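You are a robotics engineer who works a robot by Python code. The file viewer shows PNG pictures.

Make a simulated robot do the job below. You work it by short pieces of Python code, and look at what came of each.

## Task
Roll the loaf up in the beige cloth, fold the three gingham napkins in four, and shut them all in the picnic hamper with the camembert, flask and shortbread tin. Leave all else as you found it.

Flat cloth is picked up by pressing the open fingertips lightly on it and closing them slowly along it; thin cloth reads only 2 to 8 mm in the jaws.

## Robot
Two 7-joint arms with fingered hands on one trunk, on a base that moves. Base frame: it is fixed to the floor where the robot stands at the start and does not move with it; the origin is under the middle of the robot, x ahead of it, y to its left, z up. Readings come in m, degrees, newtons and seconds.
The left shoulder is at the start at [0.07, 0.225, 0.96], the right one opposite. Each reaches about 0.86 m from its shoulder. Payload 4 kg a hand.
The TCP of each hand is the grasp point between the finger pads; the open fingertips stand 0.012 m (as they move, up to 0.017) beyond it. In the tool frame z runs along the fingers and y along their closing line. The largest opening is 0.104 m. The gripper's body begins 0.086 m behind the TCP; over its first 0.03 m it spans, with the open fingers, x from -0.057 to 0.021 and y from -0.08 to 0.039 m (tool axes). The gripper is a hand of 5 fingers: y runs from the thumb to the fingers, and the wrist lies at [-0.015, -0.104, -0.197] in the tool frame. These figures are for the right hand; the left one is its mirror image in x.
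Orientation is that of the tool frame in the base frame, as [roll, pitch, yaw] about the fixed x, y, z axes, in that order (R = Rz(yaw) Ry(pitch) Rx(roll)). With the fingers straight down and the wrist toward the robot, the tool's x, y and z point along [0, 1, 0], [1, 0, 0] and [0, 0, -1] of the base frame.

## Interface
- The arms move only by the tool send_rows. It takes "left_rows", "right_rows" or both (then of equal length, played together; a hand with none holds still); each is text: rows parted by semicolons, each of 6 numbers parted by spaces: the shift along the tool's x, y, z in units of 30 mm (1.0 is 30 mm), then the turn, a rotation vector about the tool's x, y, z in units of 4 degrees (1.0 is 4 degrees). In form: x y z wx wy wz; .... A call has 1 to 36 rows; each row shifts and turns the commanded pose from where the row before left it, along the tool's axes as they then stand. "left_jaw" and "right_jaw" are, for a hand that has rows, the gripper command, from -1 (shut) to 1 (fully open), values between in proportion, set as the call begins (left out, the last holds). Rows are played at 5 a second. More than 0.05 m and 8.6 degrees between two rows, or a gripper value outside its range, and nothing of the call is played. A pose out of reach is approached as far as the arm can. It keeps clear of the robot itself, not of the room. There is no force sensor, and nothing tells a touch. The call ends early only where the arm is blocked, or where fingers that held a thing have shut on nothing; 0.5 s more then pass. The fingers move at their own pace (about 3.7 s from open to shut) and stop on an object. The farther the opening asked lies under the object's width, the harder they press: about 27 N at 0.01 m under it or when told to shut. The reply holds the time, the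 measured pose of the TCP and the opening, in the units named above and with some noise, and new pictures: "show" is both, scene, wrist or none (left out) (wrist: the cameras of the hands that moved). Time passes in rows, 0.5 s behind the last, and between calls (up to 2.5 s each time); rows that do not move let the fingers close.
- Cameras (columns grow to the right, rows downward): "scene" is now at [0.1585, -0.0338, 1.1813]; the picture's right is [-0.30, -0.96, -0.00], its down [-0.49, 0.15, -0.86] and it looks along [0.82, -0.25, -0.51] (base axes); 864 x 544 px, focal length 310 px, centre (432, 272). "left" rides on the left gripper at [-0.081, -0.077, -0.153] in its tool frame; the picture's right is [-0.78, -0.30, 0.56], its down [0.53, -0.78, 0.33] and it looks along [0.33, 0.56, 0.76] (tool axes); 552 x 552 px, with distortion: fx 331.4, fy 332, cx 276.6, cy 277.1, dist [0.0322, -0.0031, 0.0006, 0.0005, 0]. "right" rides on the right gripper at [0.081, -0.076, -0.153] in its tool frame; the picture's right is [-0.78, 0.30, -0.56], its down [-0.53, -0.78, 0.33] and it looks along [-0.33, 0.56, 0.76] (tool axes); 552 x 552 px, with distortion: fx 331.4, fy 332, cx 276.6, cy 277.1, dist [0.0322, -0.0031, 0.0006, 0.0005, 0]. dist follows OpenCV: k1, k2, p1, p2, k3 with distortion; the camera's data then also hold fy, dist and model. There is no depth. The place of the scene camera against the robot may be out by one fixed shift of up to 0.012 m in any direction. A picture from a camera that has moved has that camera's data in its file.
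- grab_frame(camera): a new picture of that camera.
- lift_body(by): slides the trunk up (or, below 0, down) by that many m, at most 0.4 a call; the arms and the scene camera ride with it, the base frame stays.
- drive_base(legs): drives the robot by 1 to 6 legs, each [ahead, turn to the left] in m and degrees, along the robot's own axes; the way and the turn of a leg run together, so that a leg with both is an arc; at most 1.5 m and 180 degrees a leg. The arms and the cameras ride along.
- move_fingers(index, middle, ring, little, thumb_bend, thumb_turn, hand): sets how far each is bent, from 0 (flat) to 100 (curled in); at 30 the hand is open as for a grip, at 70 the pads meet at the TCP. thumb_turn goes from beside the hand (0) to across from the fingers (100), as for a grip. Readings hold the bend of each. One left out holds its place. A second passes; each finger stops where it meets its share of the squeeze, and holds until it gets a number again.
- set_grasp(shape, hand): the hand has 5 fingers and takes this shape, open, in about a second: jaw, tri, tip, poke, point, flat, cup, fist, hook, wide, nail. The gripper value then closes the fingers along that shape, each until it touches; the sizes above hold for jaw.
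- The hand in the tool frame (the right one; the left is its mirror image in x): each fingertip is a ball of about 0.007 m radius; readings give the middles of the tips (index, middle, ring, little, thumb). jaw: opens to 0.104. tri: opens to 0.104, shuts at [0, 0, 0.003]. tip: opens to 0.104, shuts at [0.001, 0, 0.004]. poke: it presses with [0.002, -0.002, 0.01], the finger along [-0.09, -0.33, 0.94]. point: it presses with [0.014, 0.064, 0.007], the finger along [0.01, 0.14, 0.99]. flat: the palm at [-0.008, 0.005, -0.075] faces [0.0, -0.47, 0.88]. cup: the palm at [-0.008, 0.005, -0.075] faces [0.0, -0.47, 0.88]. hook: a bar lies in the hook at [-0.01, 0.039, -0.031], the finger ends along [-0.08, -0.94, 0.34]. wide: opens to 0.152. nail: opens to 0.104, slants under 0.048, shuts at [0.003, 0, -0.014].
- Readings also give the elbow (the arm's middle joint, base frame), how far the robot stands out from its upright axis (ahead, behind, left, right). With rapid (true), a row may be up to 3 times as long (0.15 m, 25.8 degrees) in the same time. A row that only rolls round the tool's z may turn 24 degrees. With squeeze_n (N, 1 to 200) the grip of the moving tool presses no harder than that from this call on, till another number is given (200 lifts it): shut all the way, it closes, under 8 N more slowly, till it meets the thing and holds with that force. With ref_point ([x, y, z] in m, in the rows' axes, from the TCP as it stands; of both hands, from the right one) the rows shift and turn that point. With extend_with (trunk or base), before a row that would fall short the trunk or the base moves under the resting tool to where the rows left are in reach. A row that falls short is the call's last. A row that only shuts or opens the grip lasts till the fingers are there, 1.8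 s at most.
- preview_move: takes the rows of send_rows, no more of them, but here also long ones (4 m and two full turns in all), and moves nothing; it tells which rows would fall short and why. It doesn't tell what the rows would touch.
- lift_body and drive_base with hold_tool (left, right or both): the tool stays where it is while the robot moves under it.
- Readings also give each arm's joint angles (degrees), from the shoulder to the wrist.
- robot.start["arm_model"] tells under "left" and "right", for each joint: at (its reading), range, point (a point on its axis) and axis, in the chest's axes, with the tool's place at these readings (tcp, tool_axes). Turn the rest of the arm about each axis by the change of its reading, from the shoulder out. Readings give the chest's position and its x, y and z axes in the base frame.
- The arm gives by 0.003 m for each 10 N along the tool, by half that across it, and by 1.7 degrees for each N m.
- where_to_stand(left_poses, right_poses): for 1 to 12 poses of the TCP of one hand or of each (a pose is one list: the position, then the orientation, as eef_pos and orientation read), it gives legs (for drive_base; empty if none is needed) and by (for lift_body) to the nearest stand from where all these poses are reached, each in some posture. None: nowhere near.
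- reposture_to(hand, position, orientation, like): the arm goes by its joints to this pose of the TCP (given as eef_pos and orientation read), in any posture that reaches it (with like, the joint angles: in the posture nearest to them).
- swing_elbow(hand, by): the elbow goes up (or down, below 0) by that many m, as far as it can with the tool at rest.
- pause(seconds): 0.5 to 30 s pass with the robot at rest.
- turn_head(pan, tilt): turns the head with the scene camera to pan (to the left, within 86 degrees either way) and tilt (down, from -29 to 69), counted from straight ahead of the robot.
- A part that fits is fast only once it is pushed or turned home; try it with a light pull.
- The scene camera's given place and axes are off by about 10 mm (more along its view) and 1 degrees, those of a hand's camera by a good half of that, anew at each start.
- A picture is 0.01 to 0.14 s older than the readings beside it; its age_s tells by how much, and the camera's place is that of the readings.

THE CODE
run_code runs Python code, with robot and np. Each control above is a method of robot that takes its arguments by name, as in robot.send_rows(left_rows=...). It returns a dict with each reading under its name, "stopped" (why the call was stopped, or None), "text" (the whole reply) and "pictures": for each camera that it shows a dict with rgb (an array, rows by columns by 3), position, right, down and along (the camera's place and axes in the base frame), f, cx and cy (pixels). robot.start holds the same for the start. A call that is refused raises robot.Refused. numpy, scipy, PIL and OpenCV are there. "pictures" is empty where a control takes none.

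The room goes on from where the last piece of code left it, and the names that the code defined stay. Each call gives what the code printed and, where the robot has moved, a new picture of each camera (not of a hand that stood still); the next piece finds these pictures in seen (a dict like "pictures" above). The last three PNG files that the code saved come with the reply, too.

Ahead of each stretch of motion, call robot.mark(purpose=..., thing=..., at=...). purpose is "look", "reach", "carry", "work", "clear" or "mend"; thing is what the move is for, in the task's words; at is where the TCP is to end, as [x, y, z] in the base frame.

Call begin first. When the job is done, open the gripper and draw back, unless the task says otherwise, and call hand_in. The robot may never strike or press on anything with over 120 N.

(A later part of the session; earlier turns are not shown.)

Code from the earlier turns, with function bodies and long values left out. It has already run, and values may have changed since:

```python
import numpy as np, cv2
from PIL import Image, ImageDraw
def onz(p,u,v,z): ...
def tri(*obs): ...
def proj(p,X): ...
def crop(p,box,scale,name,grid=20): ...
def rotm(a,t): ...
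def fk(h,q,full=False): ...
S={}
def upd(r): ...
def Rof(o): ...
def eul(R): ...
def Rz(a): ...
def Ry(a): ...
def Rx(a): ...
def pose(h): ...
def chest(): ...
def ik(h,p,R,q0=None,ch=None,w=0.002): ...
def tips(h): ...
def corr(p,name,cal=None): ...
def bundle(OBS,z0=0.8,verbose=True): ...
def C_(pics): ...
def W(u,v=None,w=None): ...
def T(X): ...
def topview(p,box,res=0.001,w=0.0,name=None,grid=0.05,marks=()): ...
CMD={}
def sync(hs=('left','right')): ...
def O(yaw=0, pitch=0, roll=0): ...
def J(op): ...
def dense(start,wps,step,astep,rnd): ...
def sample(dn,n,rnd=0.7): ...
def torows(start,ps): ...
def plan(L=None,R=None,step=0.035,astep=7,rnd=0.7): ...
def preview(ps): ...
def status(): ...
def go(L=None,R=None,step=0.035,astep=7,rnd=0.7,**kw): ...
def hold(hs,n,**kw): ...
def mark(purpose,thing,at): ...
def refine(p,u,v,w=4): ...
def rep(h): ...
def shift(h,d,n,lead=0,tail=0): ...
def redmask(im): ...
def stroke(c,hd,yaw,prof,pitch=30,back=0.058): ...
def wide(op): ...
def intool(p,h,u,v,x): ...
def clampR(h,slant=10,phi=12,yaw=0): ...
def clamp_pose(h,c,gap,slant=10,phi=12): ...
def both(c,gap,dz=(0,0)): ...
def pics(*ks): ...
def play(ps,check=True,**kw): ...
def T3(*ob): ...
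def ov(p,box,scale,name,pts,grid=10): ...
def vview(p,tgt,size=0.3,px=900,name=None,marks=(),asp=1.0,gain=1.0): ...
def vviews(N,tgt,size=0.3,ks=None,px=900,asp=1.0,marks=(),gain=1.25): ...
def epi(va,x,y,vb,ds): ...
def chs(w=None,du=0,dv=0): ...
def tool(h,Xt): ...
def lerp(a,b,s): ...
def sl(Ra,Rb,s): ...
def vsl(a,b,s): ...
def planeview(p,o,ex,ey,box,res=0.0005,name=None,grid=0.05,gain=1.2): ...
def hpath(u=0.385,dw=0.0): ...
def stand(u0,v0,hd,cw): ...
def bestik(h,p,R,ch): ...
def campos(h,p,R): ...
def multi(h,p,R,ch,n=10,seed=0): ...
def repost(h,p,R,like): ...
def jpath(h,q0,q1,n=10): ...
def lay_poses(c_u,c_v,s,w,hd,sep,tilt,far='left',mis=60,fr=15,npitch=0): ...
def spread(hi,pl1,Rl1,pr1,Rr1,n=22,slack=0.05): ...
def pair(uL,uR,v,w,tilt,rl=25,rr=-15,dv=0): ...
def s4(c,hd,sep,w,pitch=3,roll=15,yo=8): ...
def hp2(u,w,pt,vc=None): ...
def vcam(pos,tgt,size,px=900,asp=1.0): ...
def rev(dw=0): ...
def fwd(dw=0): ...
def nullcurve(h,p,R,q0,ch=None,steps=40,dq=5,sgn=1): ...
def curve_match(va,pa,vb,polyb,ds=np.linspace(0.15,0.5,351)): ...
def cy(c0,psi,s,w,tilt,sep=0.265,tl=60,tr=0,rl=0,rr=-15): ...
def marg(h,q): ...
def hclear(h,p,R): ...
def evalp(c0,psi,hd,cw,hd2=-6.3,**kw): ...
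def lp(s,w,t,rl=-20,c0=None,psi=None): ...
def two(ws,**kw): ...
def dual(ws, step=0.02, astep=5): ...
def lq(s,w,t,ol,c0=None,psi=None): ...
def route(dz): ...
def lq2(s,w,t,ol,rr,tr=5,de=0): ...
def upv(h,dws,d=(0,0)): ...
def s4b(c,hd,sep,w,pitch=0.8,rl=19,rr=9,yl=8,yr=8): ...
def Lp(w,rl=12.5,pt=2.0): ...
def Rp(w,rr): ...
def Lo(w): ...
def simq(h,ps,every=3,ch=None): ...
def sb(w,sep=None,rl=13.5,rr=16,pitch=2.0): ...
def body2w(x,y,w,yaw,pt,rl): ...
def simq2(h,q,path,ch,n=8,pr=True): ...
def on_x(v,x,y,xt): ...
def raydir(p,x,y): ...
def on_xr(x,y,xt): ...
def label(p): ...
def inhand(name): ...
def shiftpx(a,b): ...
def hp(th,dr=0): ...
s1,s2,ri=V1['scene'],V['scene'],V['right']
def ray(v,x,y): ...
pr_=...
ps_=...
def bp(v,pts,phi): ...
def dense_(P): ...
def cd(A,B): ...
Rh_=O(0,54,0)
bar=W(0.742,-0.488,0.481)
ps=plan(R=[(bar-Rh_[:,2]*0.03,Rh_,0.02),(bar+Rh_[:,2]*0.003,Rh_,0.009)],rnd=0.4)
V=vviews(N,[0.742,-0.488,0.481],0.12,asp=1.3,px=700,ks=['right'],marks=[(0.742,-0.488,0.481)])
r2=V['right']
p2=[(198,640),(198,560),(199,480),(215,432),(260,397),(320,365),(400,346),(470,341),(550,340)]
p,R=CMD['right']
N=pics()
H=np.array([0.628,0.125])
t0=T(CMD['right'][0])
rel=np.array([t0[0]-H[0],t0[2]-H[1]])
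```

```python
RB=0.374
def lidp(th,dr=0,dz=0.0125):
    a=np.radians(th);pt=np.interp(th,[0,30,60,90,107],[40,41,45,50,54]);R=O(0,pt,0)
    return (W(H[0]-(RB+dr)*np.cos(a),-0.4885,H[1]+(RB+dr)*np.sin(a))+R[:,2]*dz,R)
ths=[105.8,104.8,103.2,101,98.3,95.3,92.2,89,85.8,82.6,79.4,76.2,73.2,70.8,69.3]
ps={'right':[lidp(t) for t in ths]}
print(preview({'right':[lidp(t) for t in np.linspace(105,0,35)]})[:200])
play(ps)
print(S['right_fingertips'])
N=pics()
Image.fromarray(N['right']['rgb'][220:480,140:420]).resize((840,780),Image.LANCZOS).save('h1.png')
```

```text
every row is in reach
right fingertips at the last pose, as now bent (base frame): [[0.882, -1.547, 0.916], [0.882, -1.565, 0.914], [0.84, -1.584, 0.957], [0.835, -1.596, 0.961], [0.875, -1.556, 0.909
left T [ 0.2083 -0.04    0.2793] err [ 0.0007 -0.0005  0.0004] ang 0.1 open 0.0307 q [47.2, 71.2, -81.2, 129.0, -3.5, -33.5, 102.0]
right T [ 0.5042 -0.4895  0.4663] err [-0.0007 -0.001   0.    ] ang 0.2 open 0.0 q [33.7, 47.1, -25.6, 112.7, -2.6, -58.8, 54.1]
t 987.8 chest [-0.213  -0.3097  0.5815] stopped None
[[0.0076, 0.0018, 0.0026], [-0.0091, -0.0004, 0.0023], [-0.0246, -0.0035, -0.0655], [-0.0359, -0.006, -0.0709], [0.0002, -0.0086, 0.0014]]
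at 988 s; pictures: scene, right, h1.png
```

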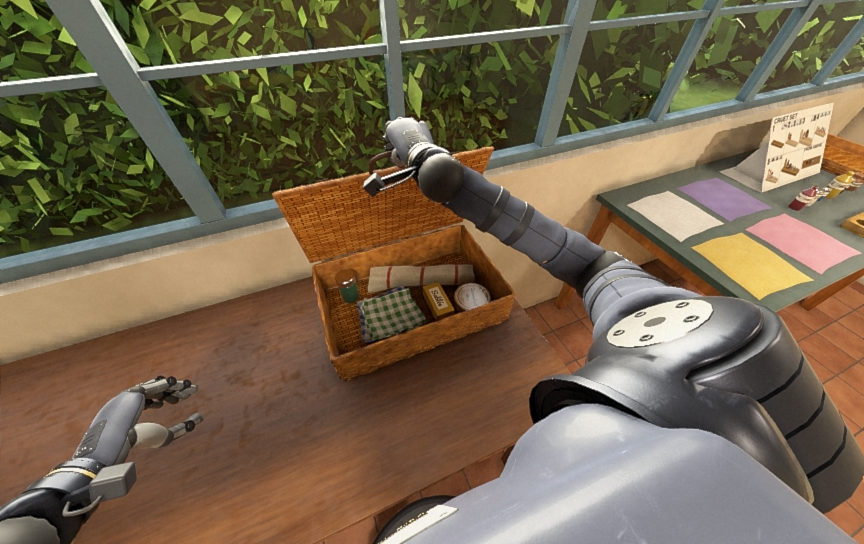

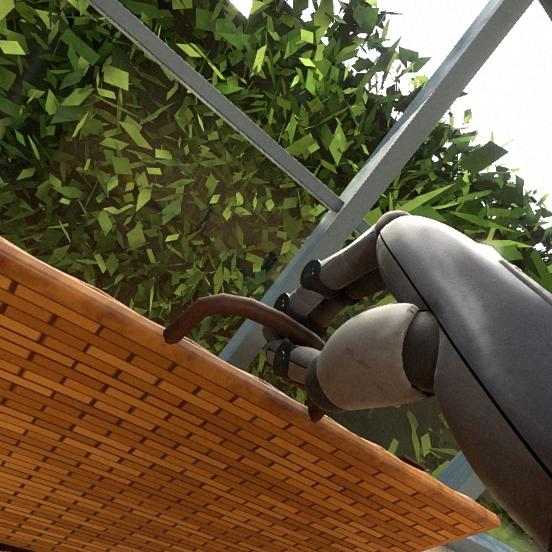

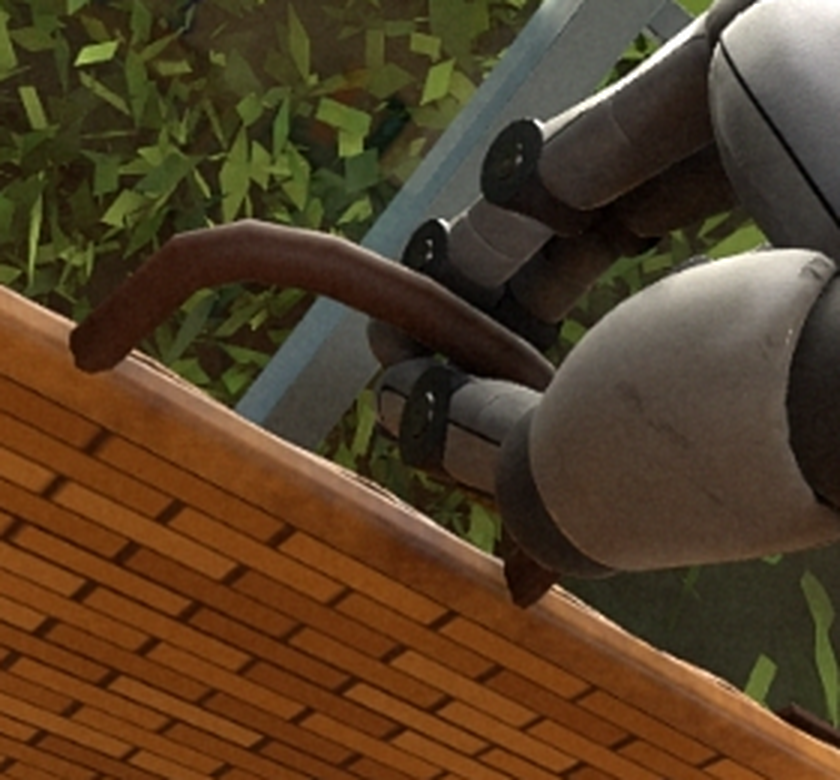

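```python
ths=[68,66,63.2,60,56.8,53.6,50.4,47.2,44,40.8,37.6,34.4,31.2,28,24.8,21.6,18.4,15.4,12.6,10.2,8.4,7.2]
play({'right':[lidp(t) for t in ths]})
print(S['right_fingertips'])
N=pics()
Image.fromarray(N['right']['rgb'][220:480,140:420]).resize((840,780),Image.LANCZOS).save('h1.png')
V=vviews(N,[0.29,-0.40,0.13],0.3,asp=1.4,px=700,ks=['scene','left'])
```

```text
left T [ 0.208  -0.0395  0.2793] err [0.0004 0.0001 0.0004] ang 0.0 open 0.0307 q [47.3, 71.2, -81.2, 129.0, -3.4, -33.5, 102.0]
right T [ 0.2645 -0.4893  0.1635] err [-0.0005 -0.0008  0.0012] ang 0.3 open 0.0 q [-21.5, 42.2, -30.3, 117.1, -63.7, -52.6, 98.7]
t 992.5 chest [-0.2132 -0.3091  0.581 ] stopped None
[[0.008, 0.0038, 0.0024], [-0.0098, -0.0018, 0.0018], [-0.0246, -0.0035, -0.0655], [-0.0359, -0.006, -0.0709], [0.0011, -0.0071, 0.0016]]
at 992 s; pictures: scene, right, h1.png, v_scene.png, v_left.png
```

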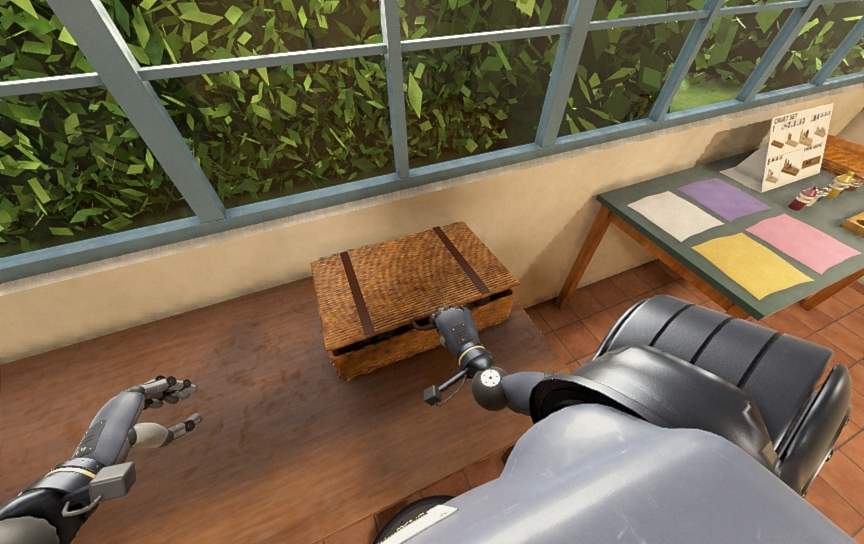

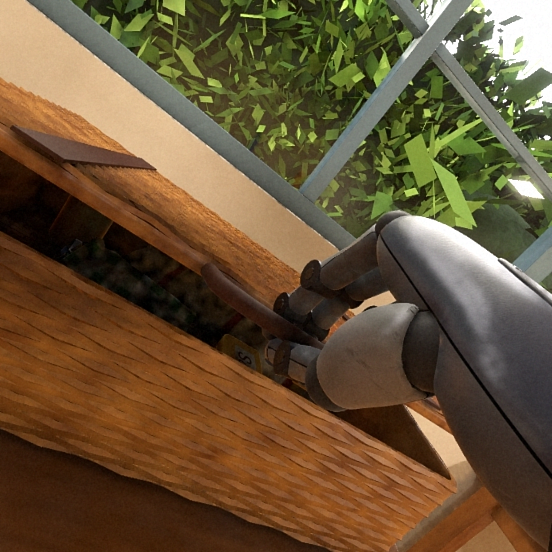

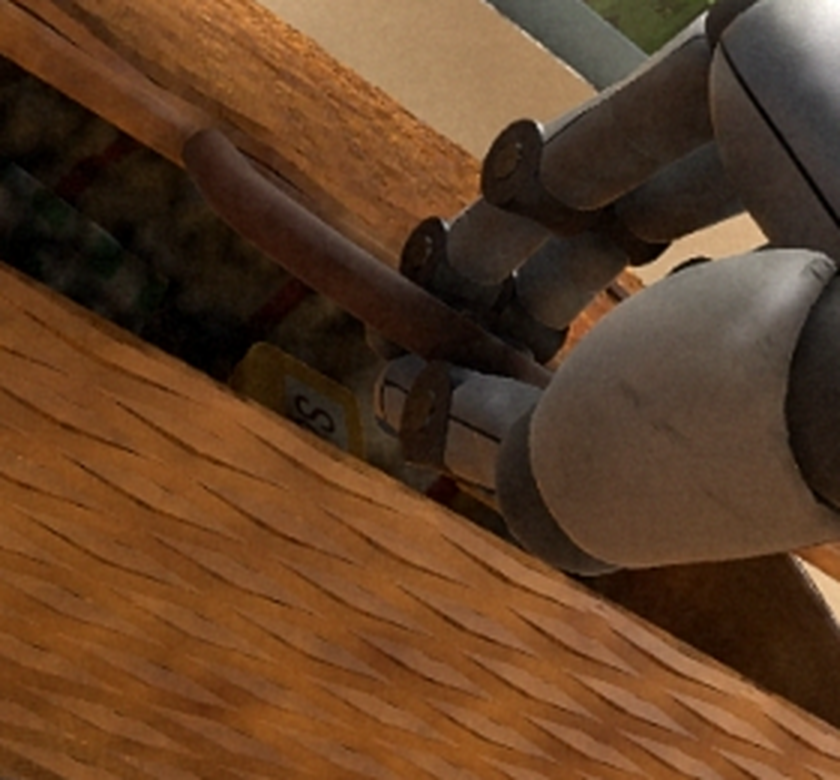

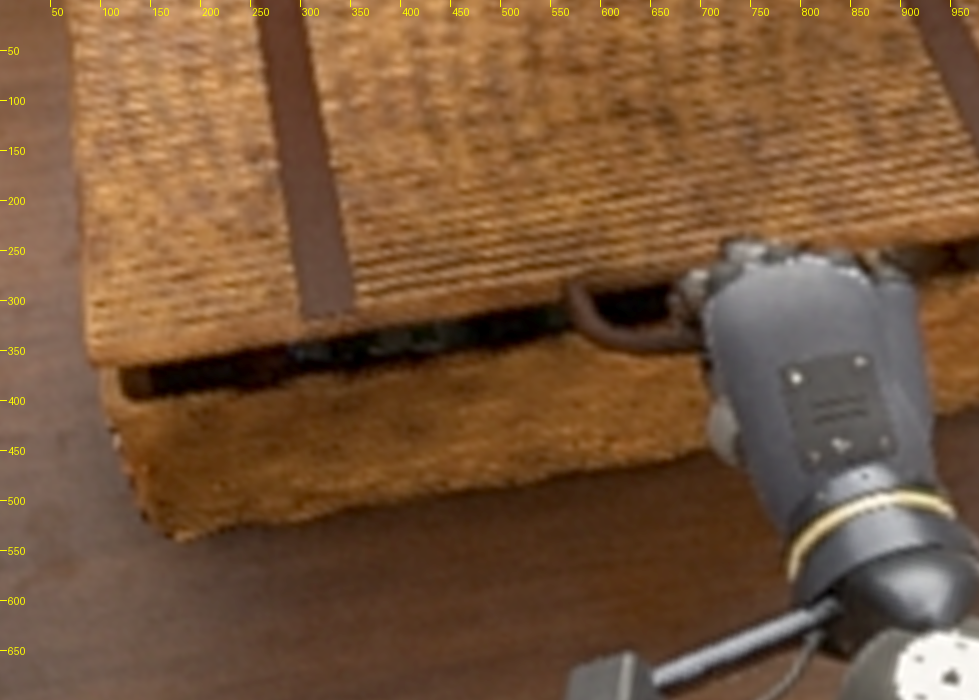

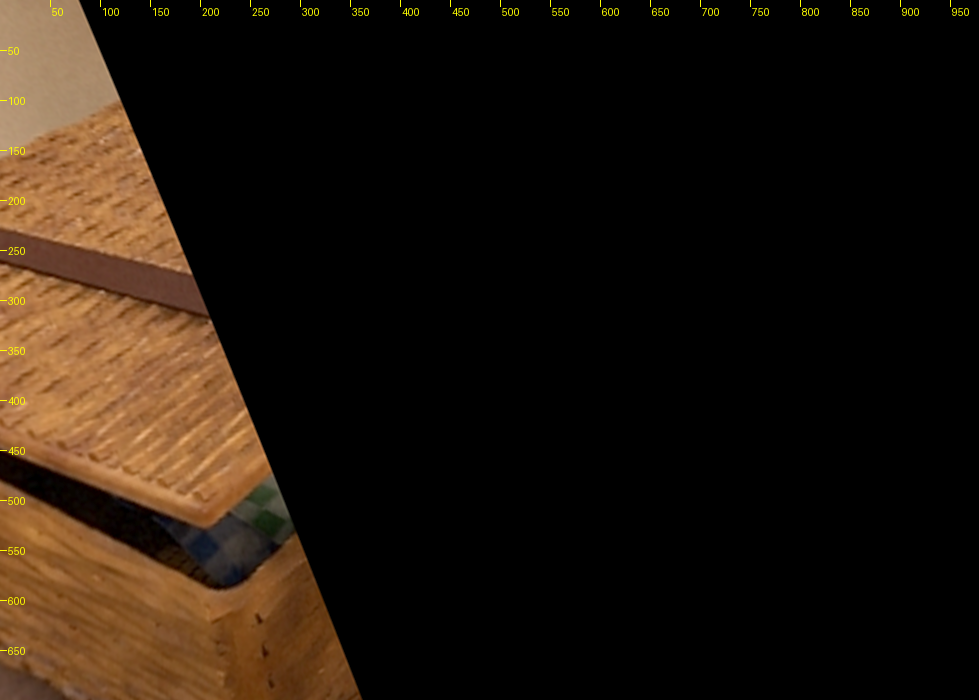

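```python
a=T3((V['scene'],97,366),(V['left'],207,527));b=T3((V['scene'],122,402),(V['left'],222,600));print(a,b)
gap=a[0][2]-0.1185;print('gap',gap,'deg',np.degrees(gap/0.337))
end=max(-0.3,7.2-np.degrees(gap/0.337))
ths=[lerp(7.2,end,s) for s in (0.2,0.42,0.62,0.78,0.9,0.97,1.0)]
play({'right':[lidp(t) for t in ths]})
N=pics()
V=vviews(N,[0.29,-0.30,0.12],0.2,asp=1.4,px=700,ks=['scene','left'])
```

```text
(array([ 0.3879,  0.6239, -1.4784]), [0.3358, 0.3358]) (array([ 1.5239,  0.1183, -3.3539]), [0.963, 0.963])
gap -1.5969 deg -271.50038666006276
Traceback (most recent call last):
  File "code354", line 5, in <module>
    play({'right':[lidp(t) for t in ths]})
    ~~~~^^^^^^^^^^^^^^^^^^^^^^^^^^^^^^^^^^
  File "code98", line 8, in play
    if not t.startswith('every row is in reach'): raise RuntimeError('preview: '+t[:600])
                                                  ^^^^^^^^^^^^^^^^^^^^^^^^^^^^^^^^^^^^^^^
RuntimeError: preview: right hand would fall short: row 2, 3, 4, 5, 6, 7 (row 2: the arm is stretched; short by 0.077 m and 2.0 degrees; the last pose is in reach with the trunk moved by -0.45 m; with extend_with the robot looks for a place from which the rows are in reach)
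right fingertips at the last pose, as now bent (base frame): [[1.202, -1.518, 0.55], [1.2, -1.536, 0.546], [1.145, -1.556, 0.584], [1.141, -1.568, 0.586], [1.196, -1.525, 0.542]]
at 992 s; pictures: scene
```

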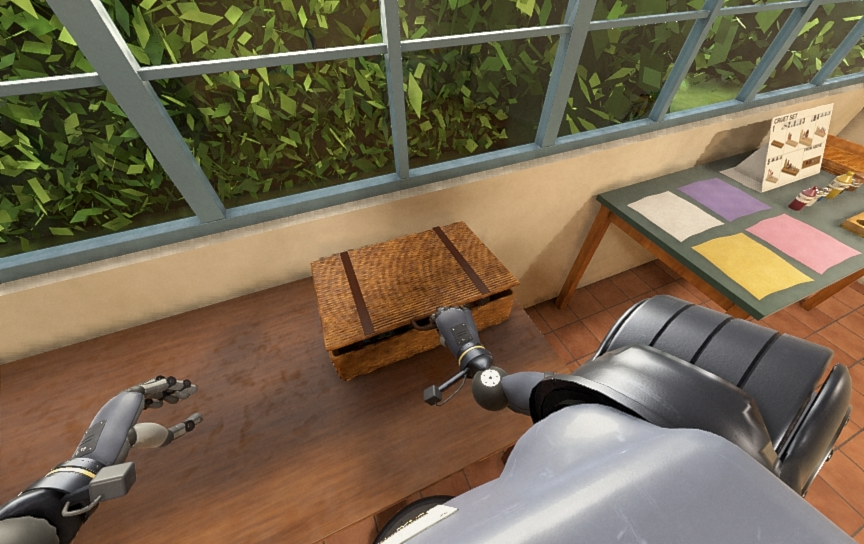

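```python
def triT(*ob):
    A_=np.zeros((3,3));b_=np.zeros(3);L_=[]
    for v,x,y in ob:
        o,d=ray(v,x,y);d=d/np.linalg.norm(d);M=np.eye(3)-np.outer(d,d);A_+=M;b_+=M@o;L_.append((o,M))
    X=np.linalg.solve(A_,b_);return X.round(4),[round(float(np.linalg.norm(M@(X-o))),4) for o,M in L_]
a=triT((V['scene'],97,366),(V['left'],207,527));b=triT((V['scene'],122,402),(V['left'],222,600));print(a,b)
print('gap',a[0][2]-0.1185,np.degrees((a[0][2]-0.1185)/0.337));status()
```

```text
(array([ 0.2957, -0.2379,  0.1575]), [0.0002, 0.0002]) (array([ 0.3004, -0.2416,  0.1177]), [0.0002, 0.0002])
gap 0.03900000000000001 6.630668845727628
left T [ 0.208  -0.0395  0.2793] err [0.0004 0.0001 0.0004] ang 0.0 open 0.0307 q [47.3, 71.2, -81.2, 129.0, -3.4, -33.5, 102.0]
right T [ 0.2645 -0.4893  0.1635] err [-0.0005 -0.0008  0.0012] ang 0.3 open 0.0 q [-21.5, 42.2, -30.3, 117.1, -63.7, -52.6, 98.7]
t 992.5 chest [-0.2132 -0.3091  0.581 ] stopped None
at 992 s; pictures: none, as the robot has not moved
```

```python
ths=[lerp(7.2,0.4,s) for s in (0.2,0.42,0.62,0.78,0.9,0.97,1.0)]
play({'right':[lidp(t) for t in ths]})
print(S['right_fingertips'])
N=pics()
V=vviews(N,[0.29,-0.28,0.12],0.16,asp=1.4,px=700,ks=['scene','left'])
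```

```text
left T [ 0.2077 -0.0393  0.2794] err [0.0001 0.0003 0.0005] ang 0.0 open 0.0307 q [47.2, 71.2, -81.2, 129.0, -3.5, -33.5, 102.0]
right T [ 0.2614 -0.4897  0.1215] err [-0.0007 -0.0012  0.0035] ang 0.2 open 0.0 q [-20.1, 39.5, -32.8, 108.9, -69.8, -50.9, 105.4]
t 994.1 chest [-0.2137 -0.3088  0.5813] stopped None
[[0.008, 0.0038, 0.0024], [-0.0098, -0.0018, 0.0018], [-0.0246, -0.0035, -0.0655], [-0.0359, -0.006, -0.0709], [0.0007, -0.006, 0.0022]]
at 994 s; pictures: scene, right, v_scene.png, v_left.png
```

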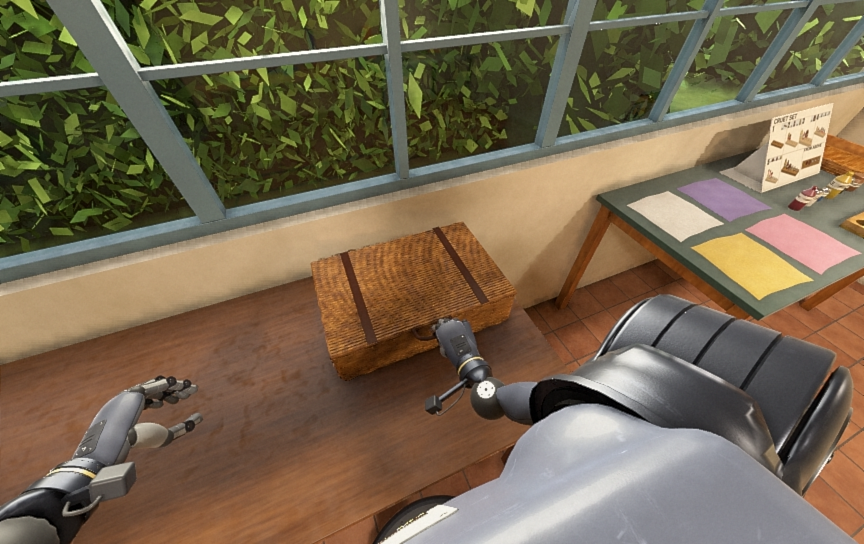

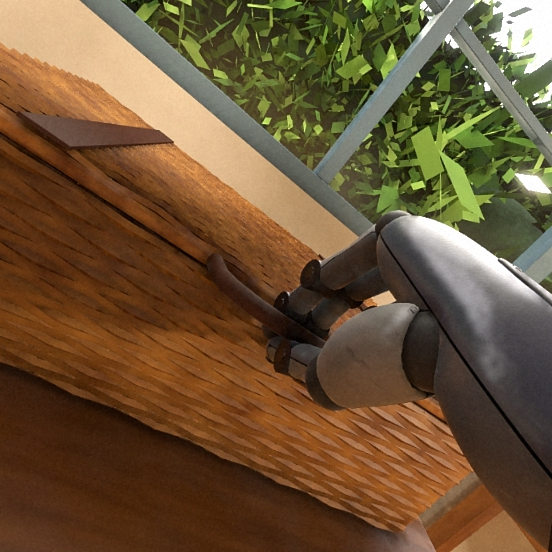

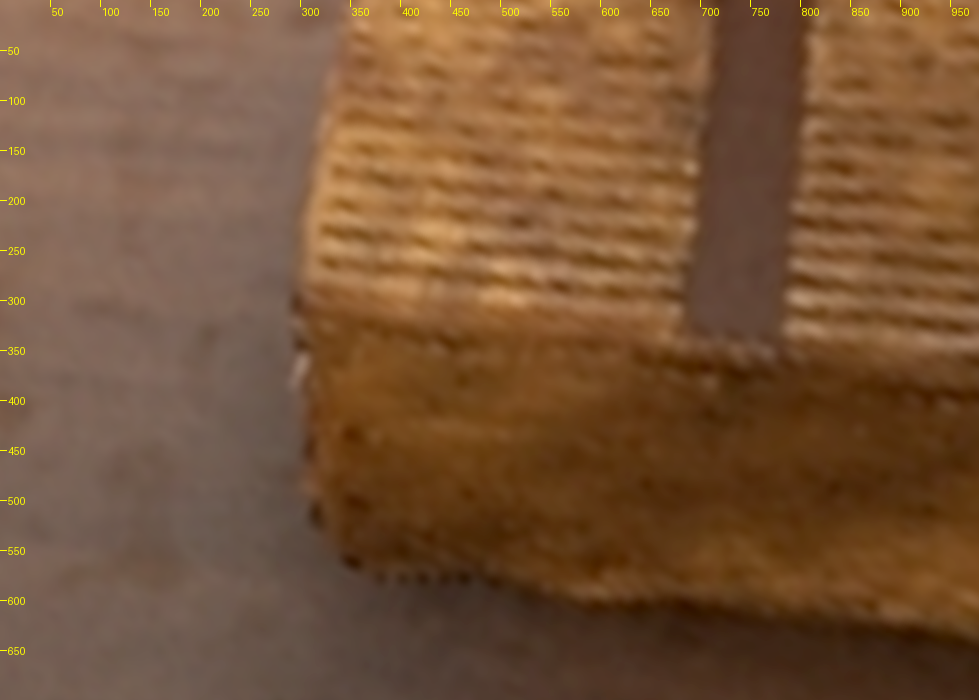

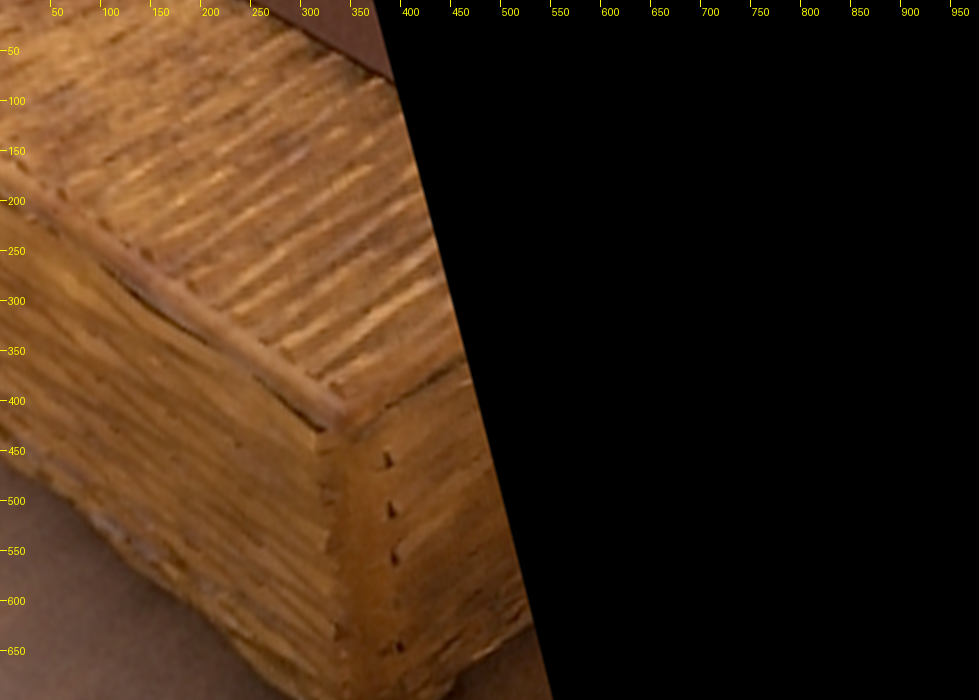

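```python
mark('clear','hamper lid',W(0.16,-0.51,0.19))
p,R=CMD['right']
play({'right':[(p+[0,0,0.001],R)]+[(p+[0,0,0.002],R)]*4},jr=0.025,quiet=True)
p,R=CMD['right']
play({'right':[(p-R[:,2]*d,R) for d in (0.006,0.016,0.03,0.045)]},quiet=True)
ps=plan(R=[(W(0.155,-0.51,0.195),O(0,34,0))],step=0.016)
n=len(ps['right']);ps['right']+= [ps['right'][-1]]*max(0,12-n);ps['left']=[CMD['left']]*len(ps['right'])
play(ps,jl=0.104,jr=0.104)
N=pics()
V=vviews(N,[0.42,-0.49,0.1],0.55,asp=1.4,px=800,ks=['scene','right'])
```

```text
left T [ 0.2073 -0.0394  0.2797] err [-0.0003  0.0001  0.0008] ang 0.1 open 0.1009 q [47.3, 71.2, -81.2, 129.0, -3.4, -33.5, 102.0]
right T [ 0.1536 -0.5119  0.1955] err [-0.0014 -0.0019  0.0005] ang 0.2 open 0.1015 q [-42.2, 51.8, -28.5, 134.2, -66.1, -61.9, 100.1]
t 1000.9 chest [-0.2142 -0.3089  0.5812] stopped None
at 1001 s; pictures: scene, right, left, v_scene.png, v_right.png
```

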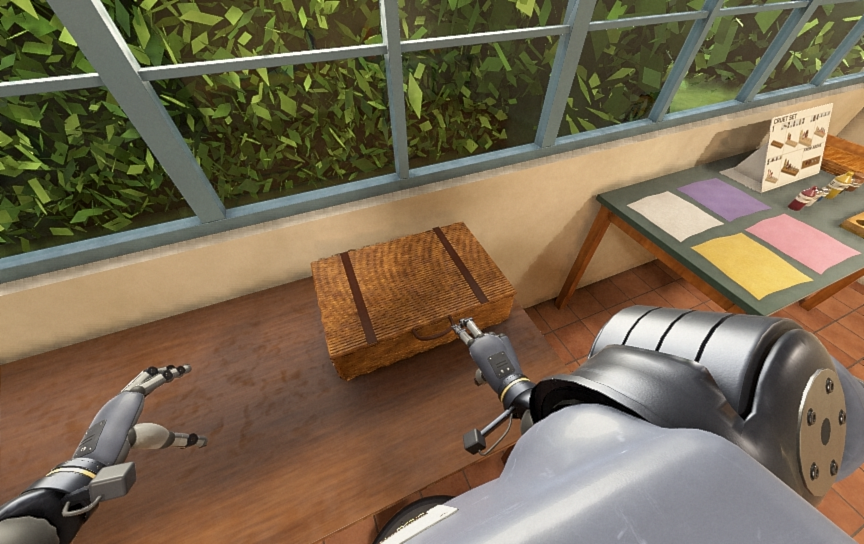

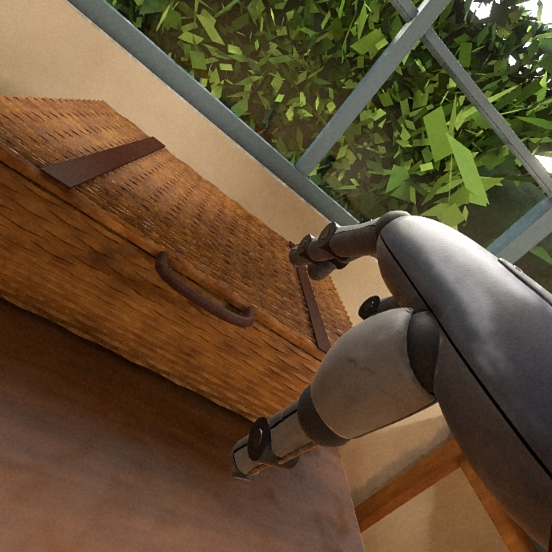

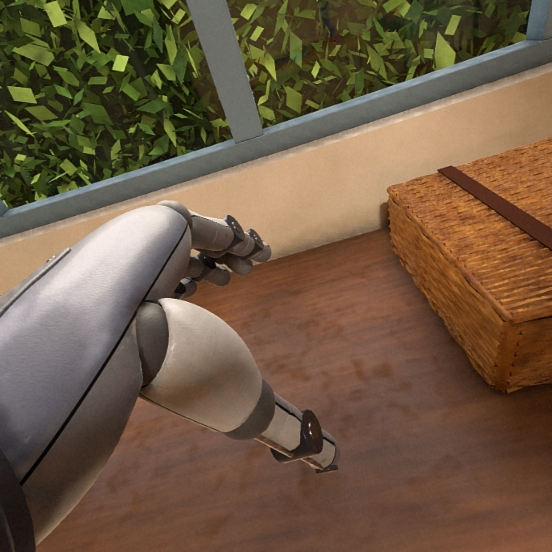

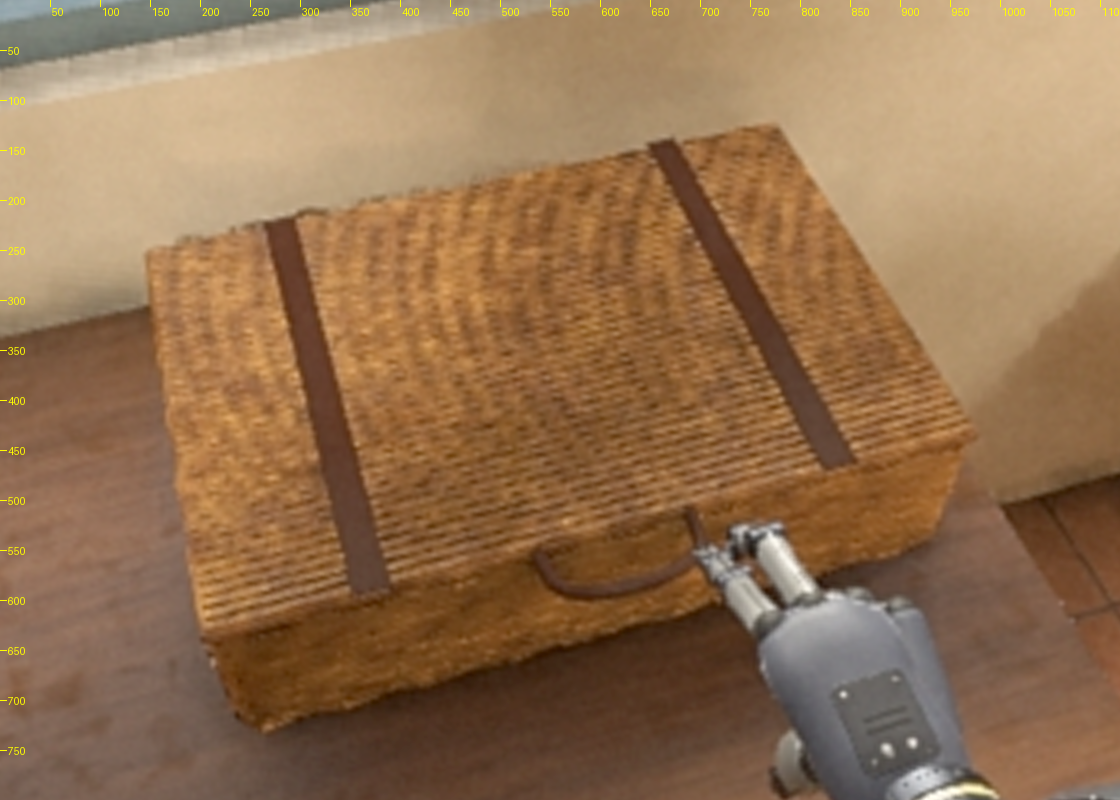

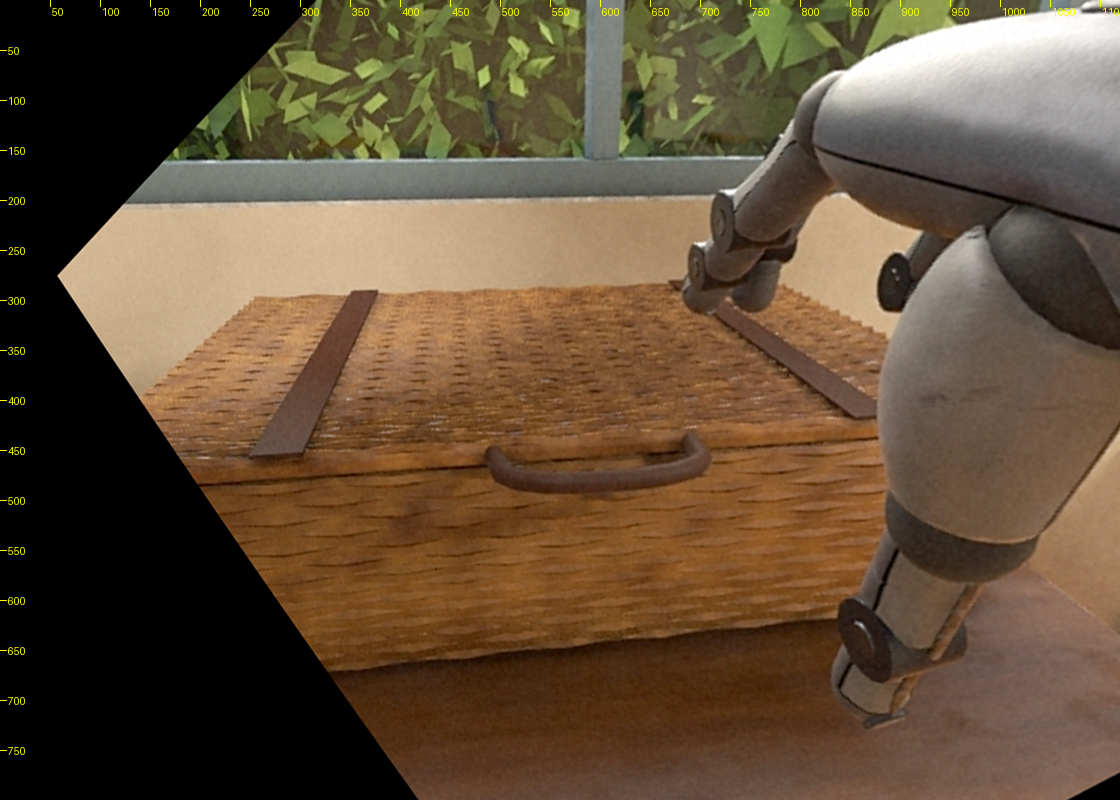

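Request:
hand_in()

```text
Handed in.
```

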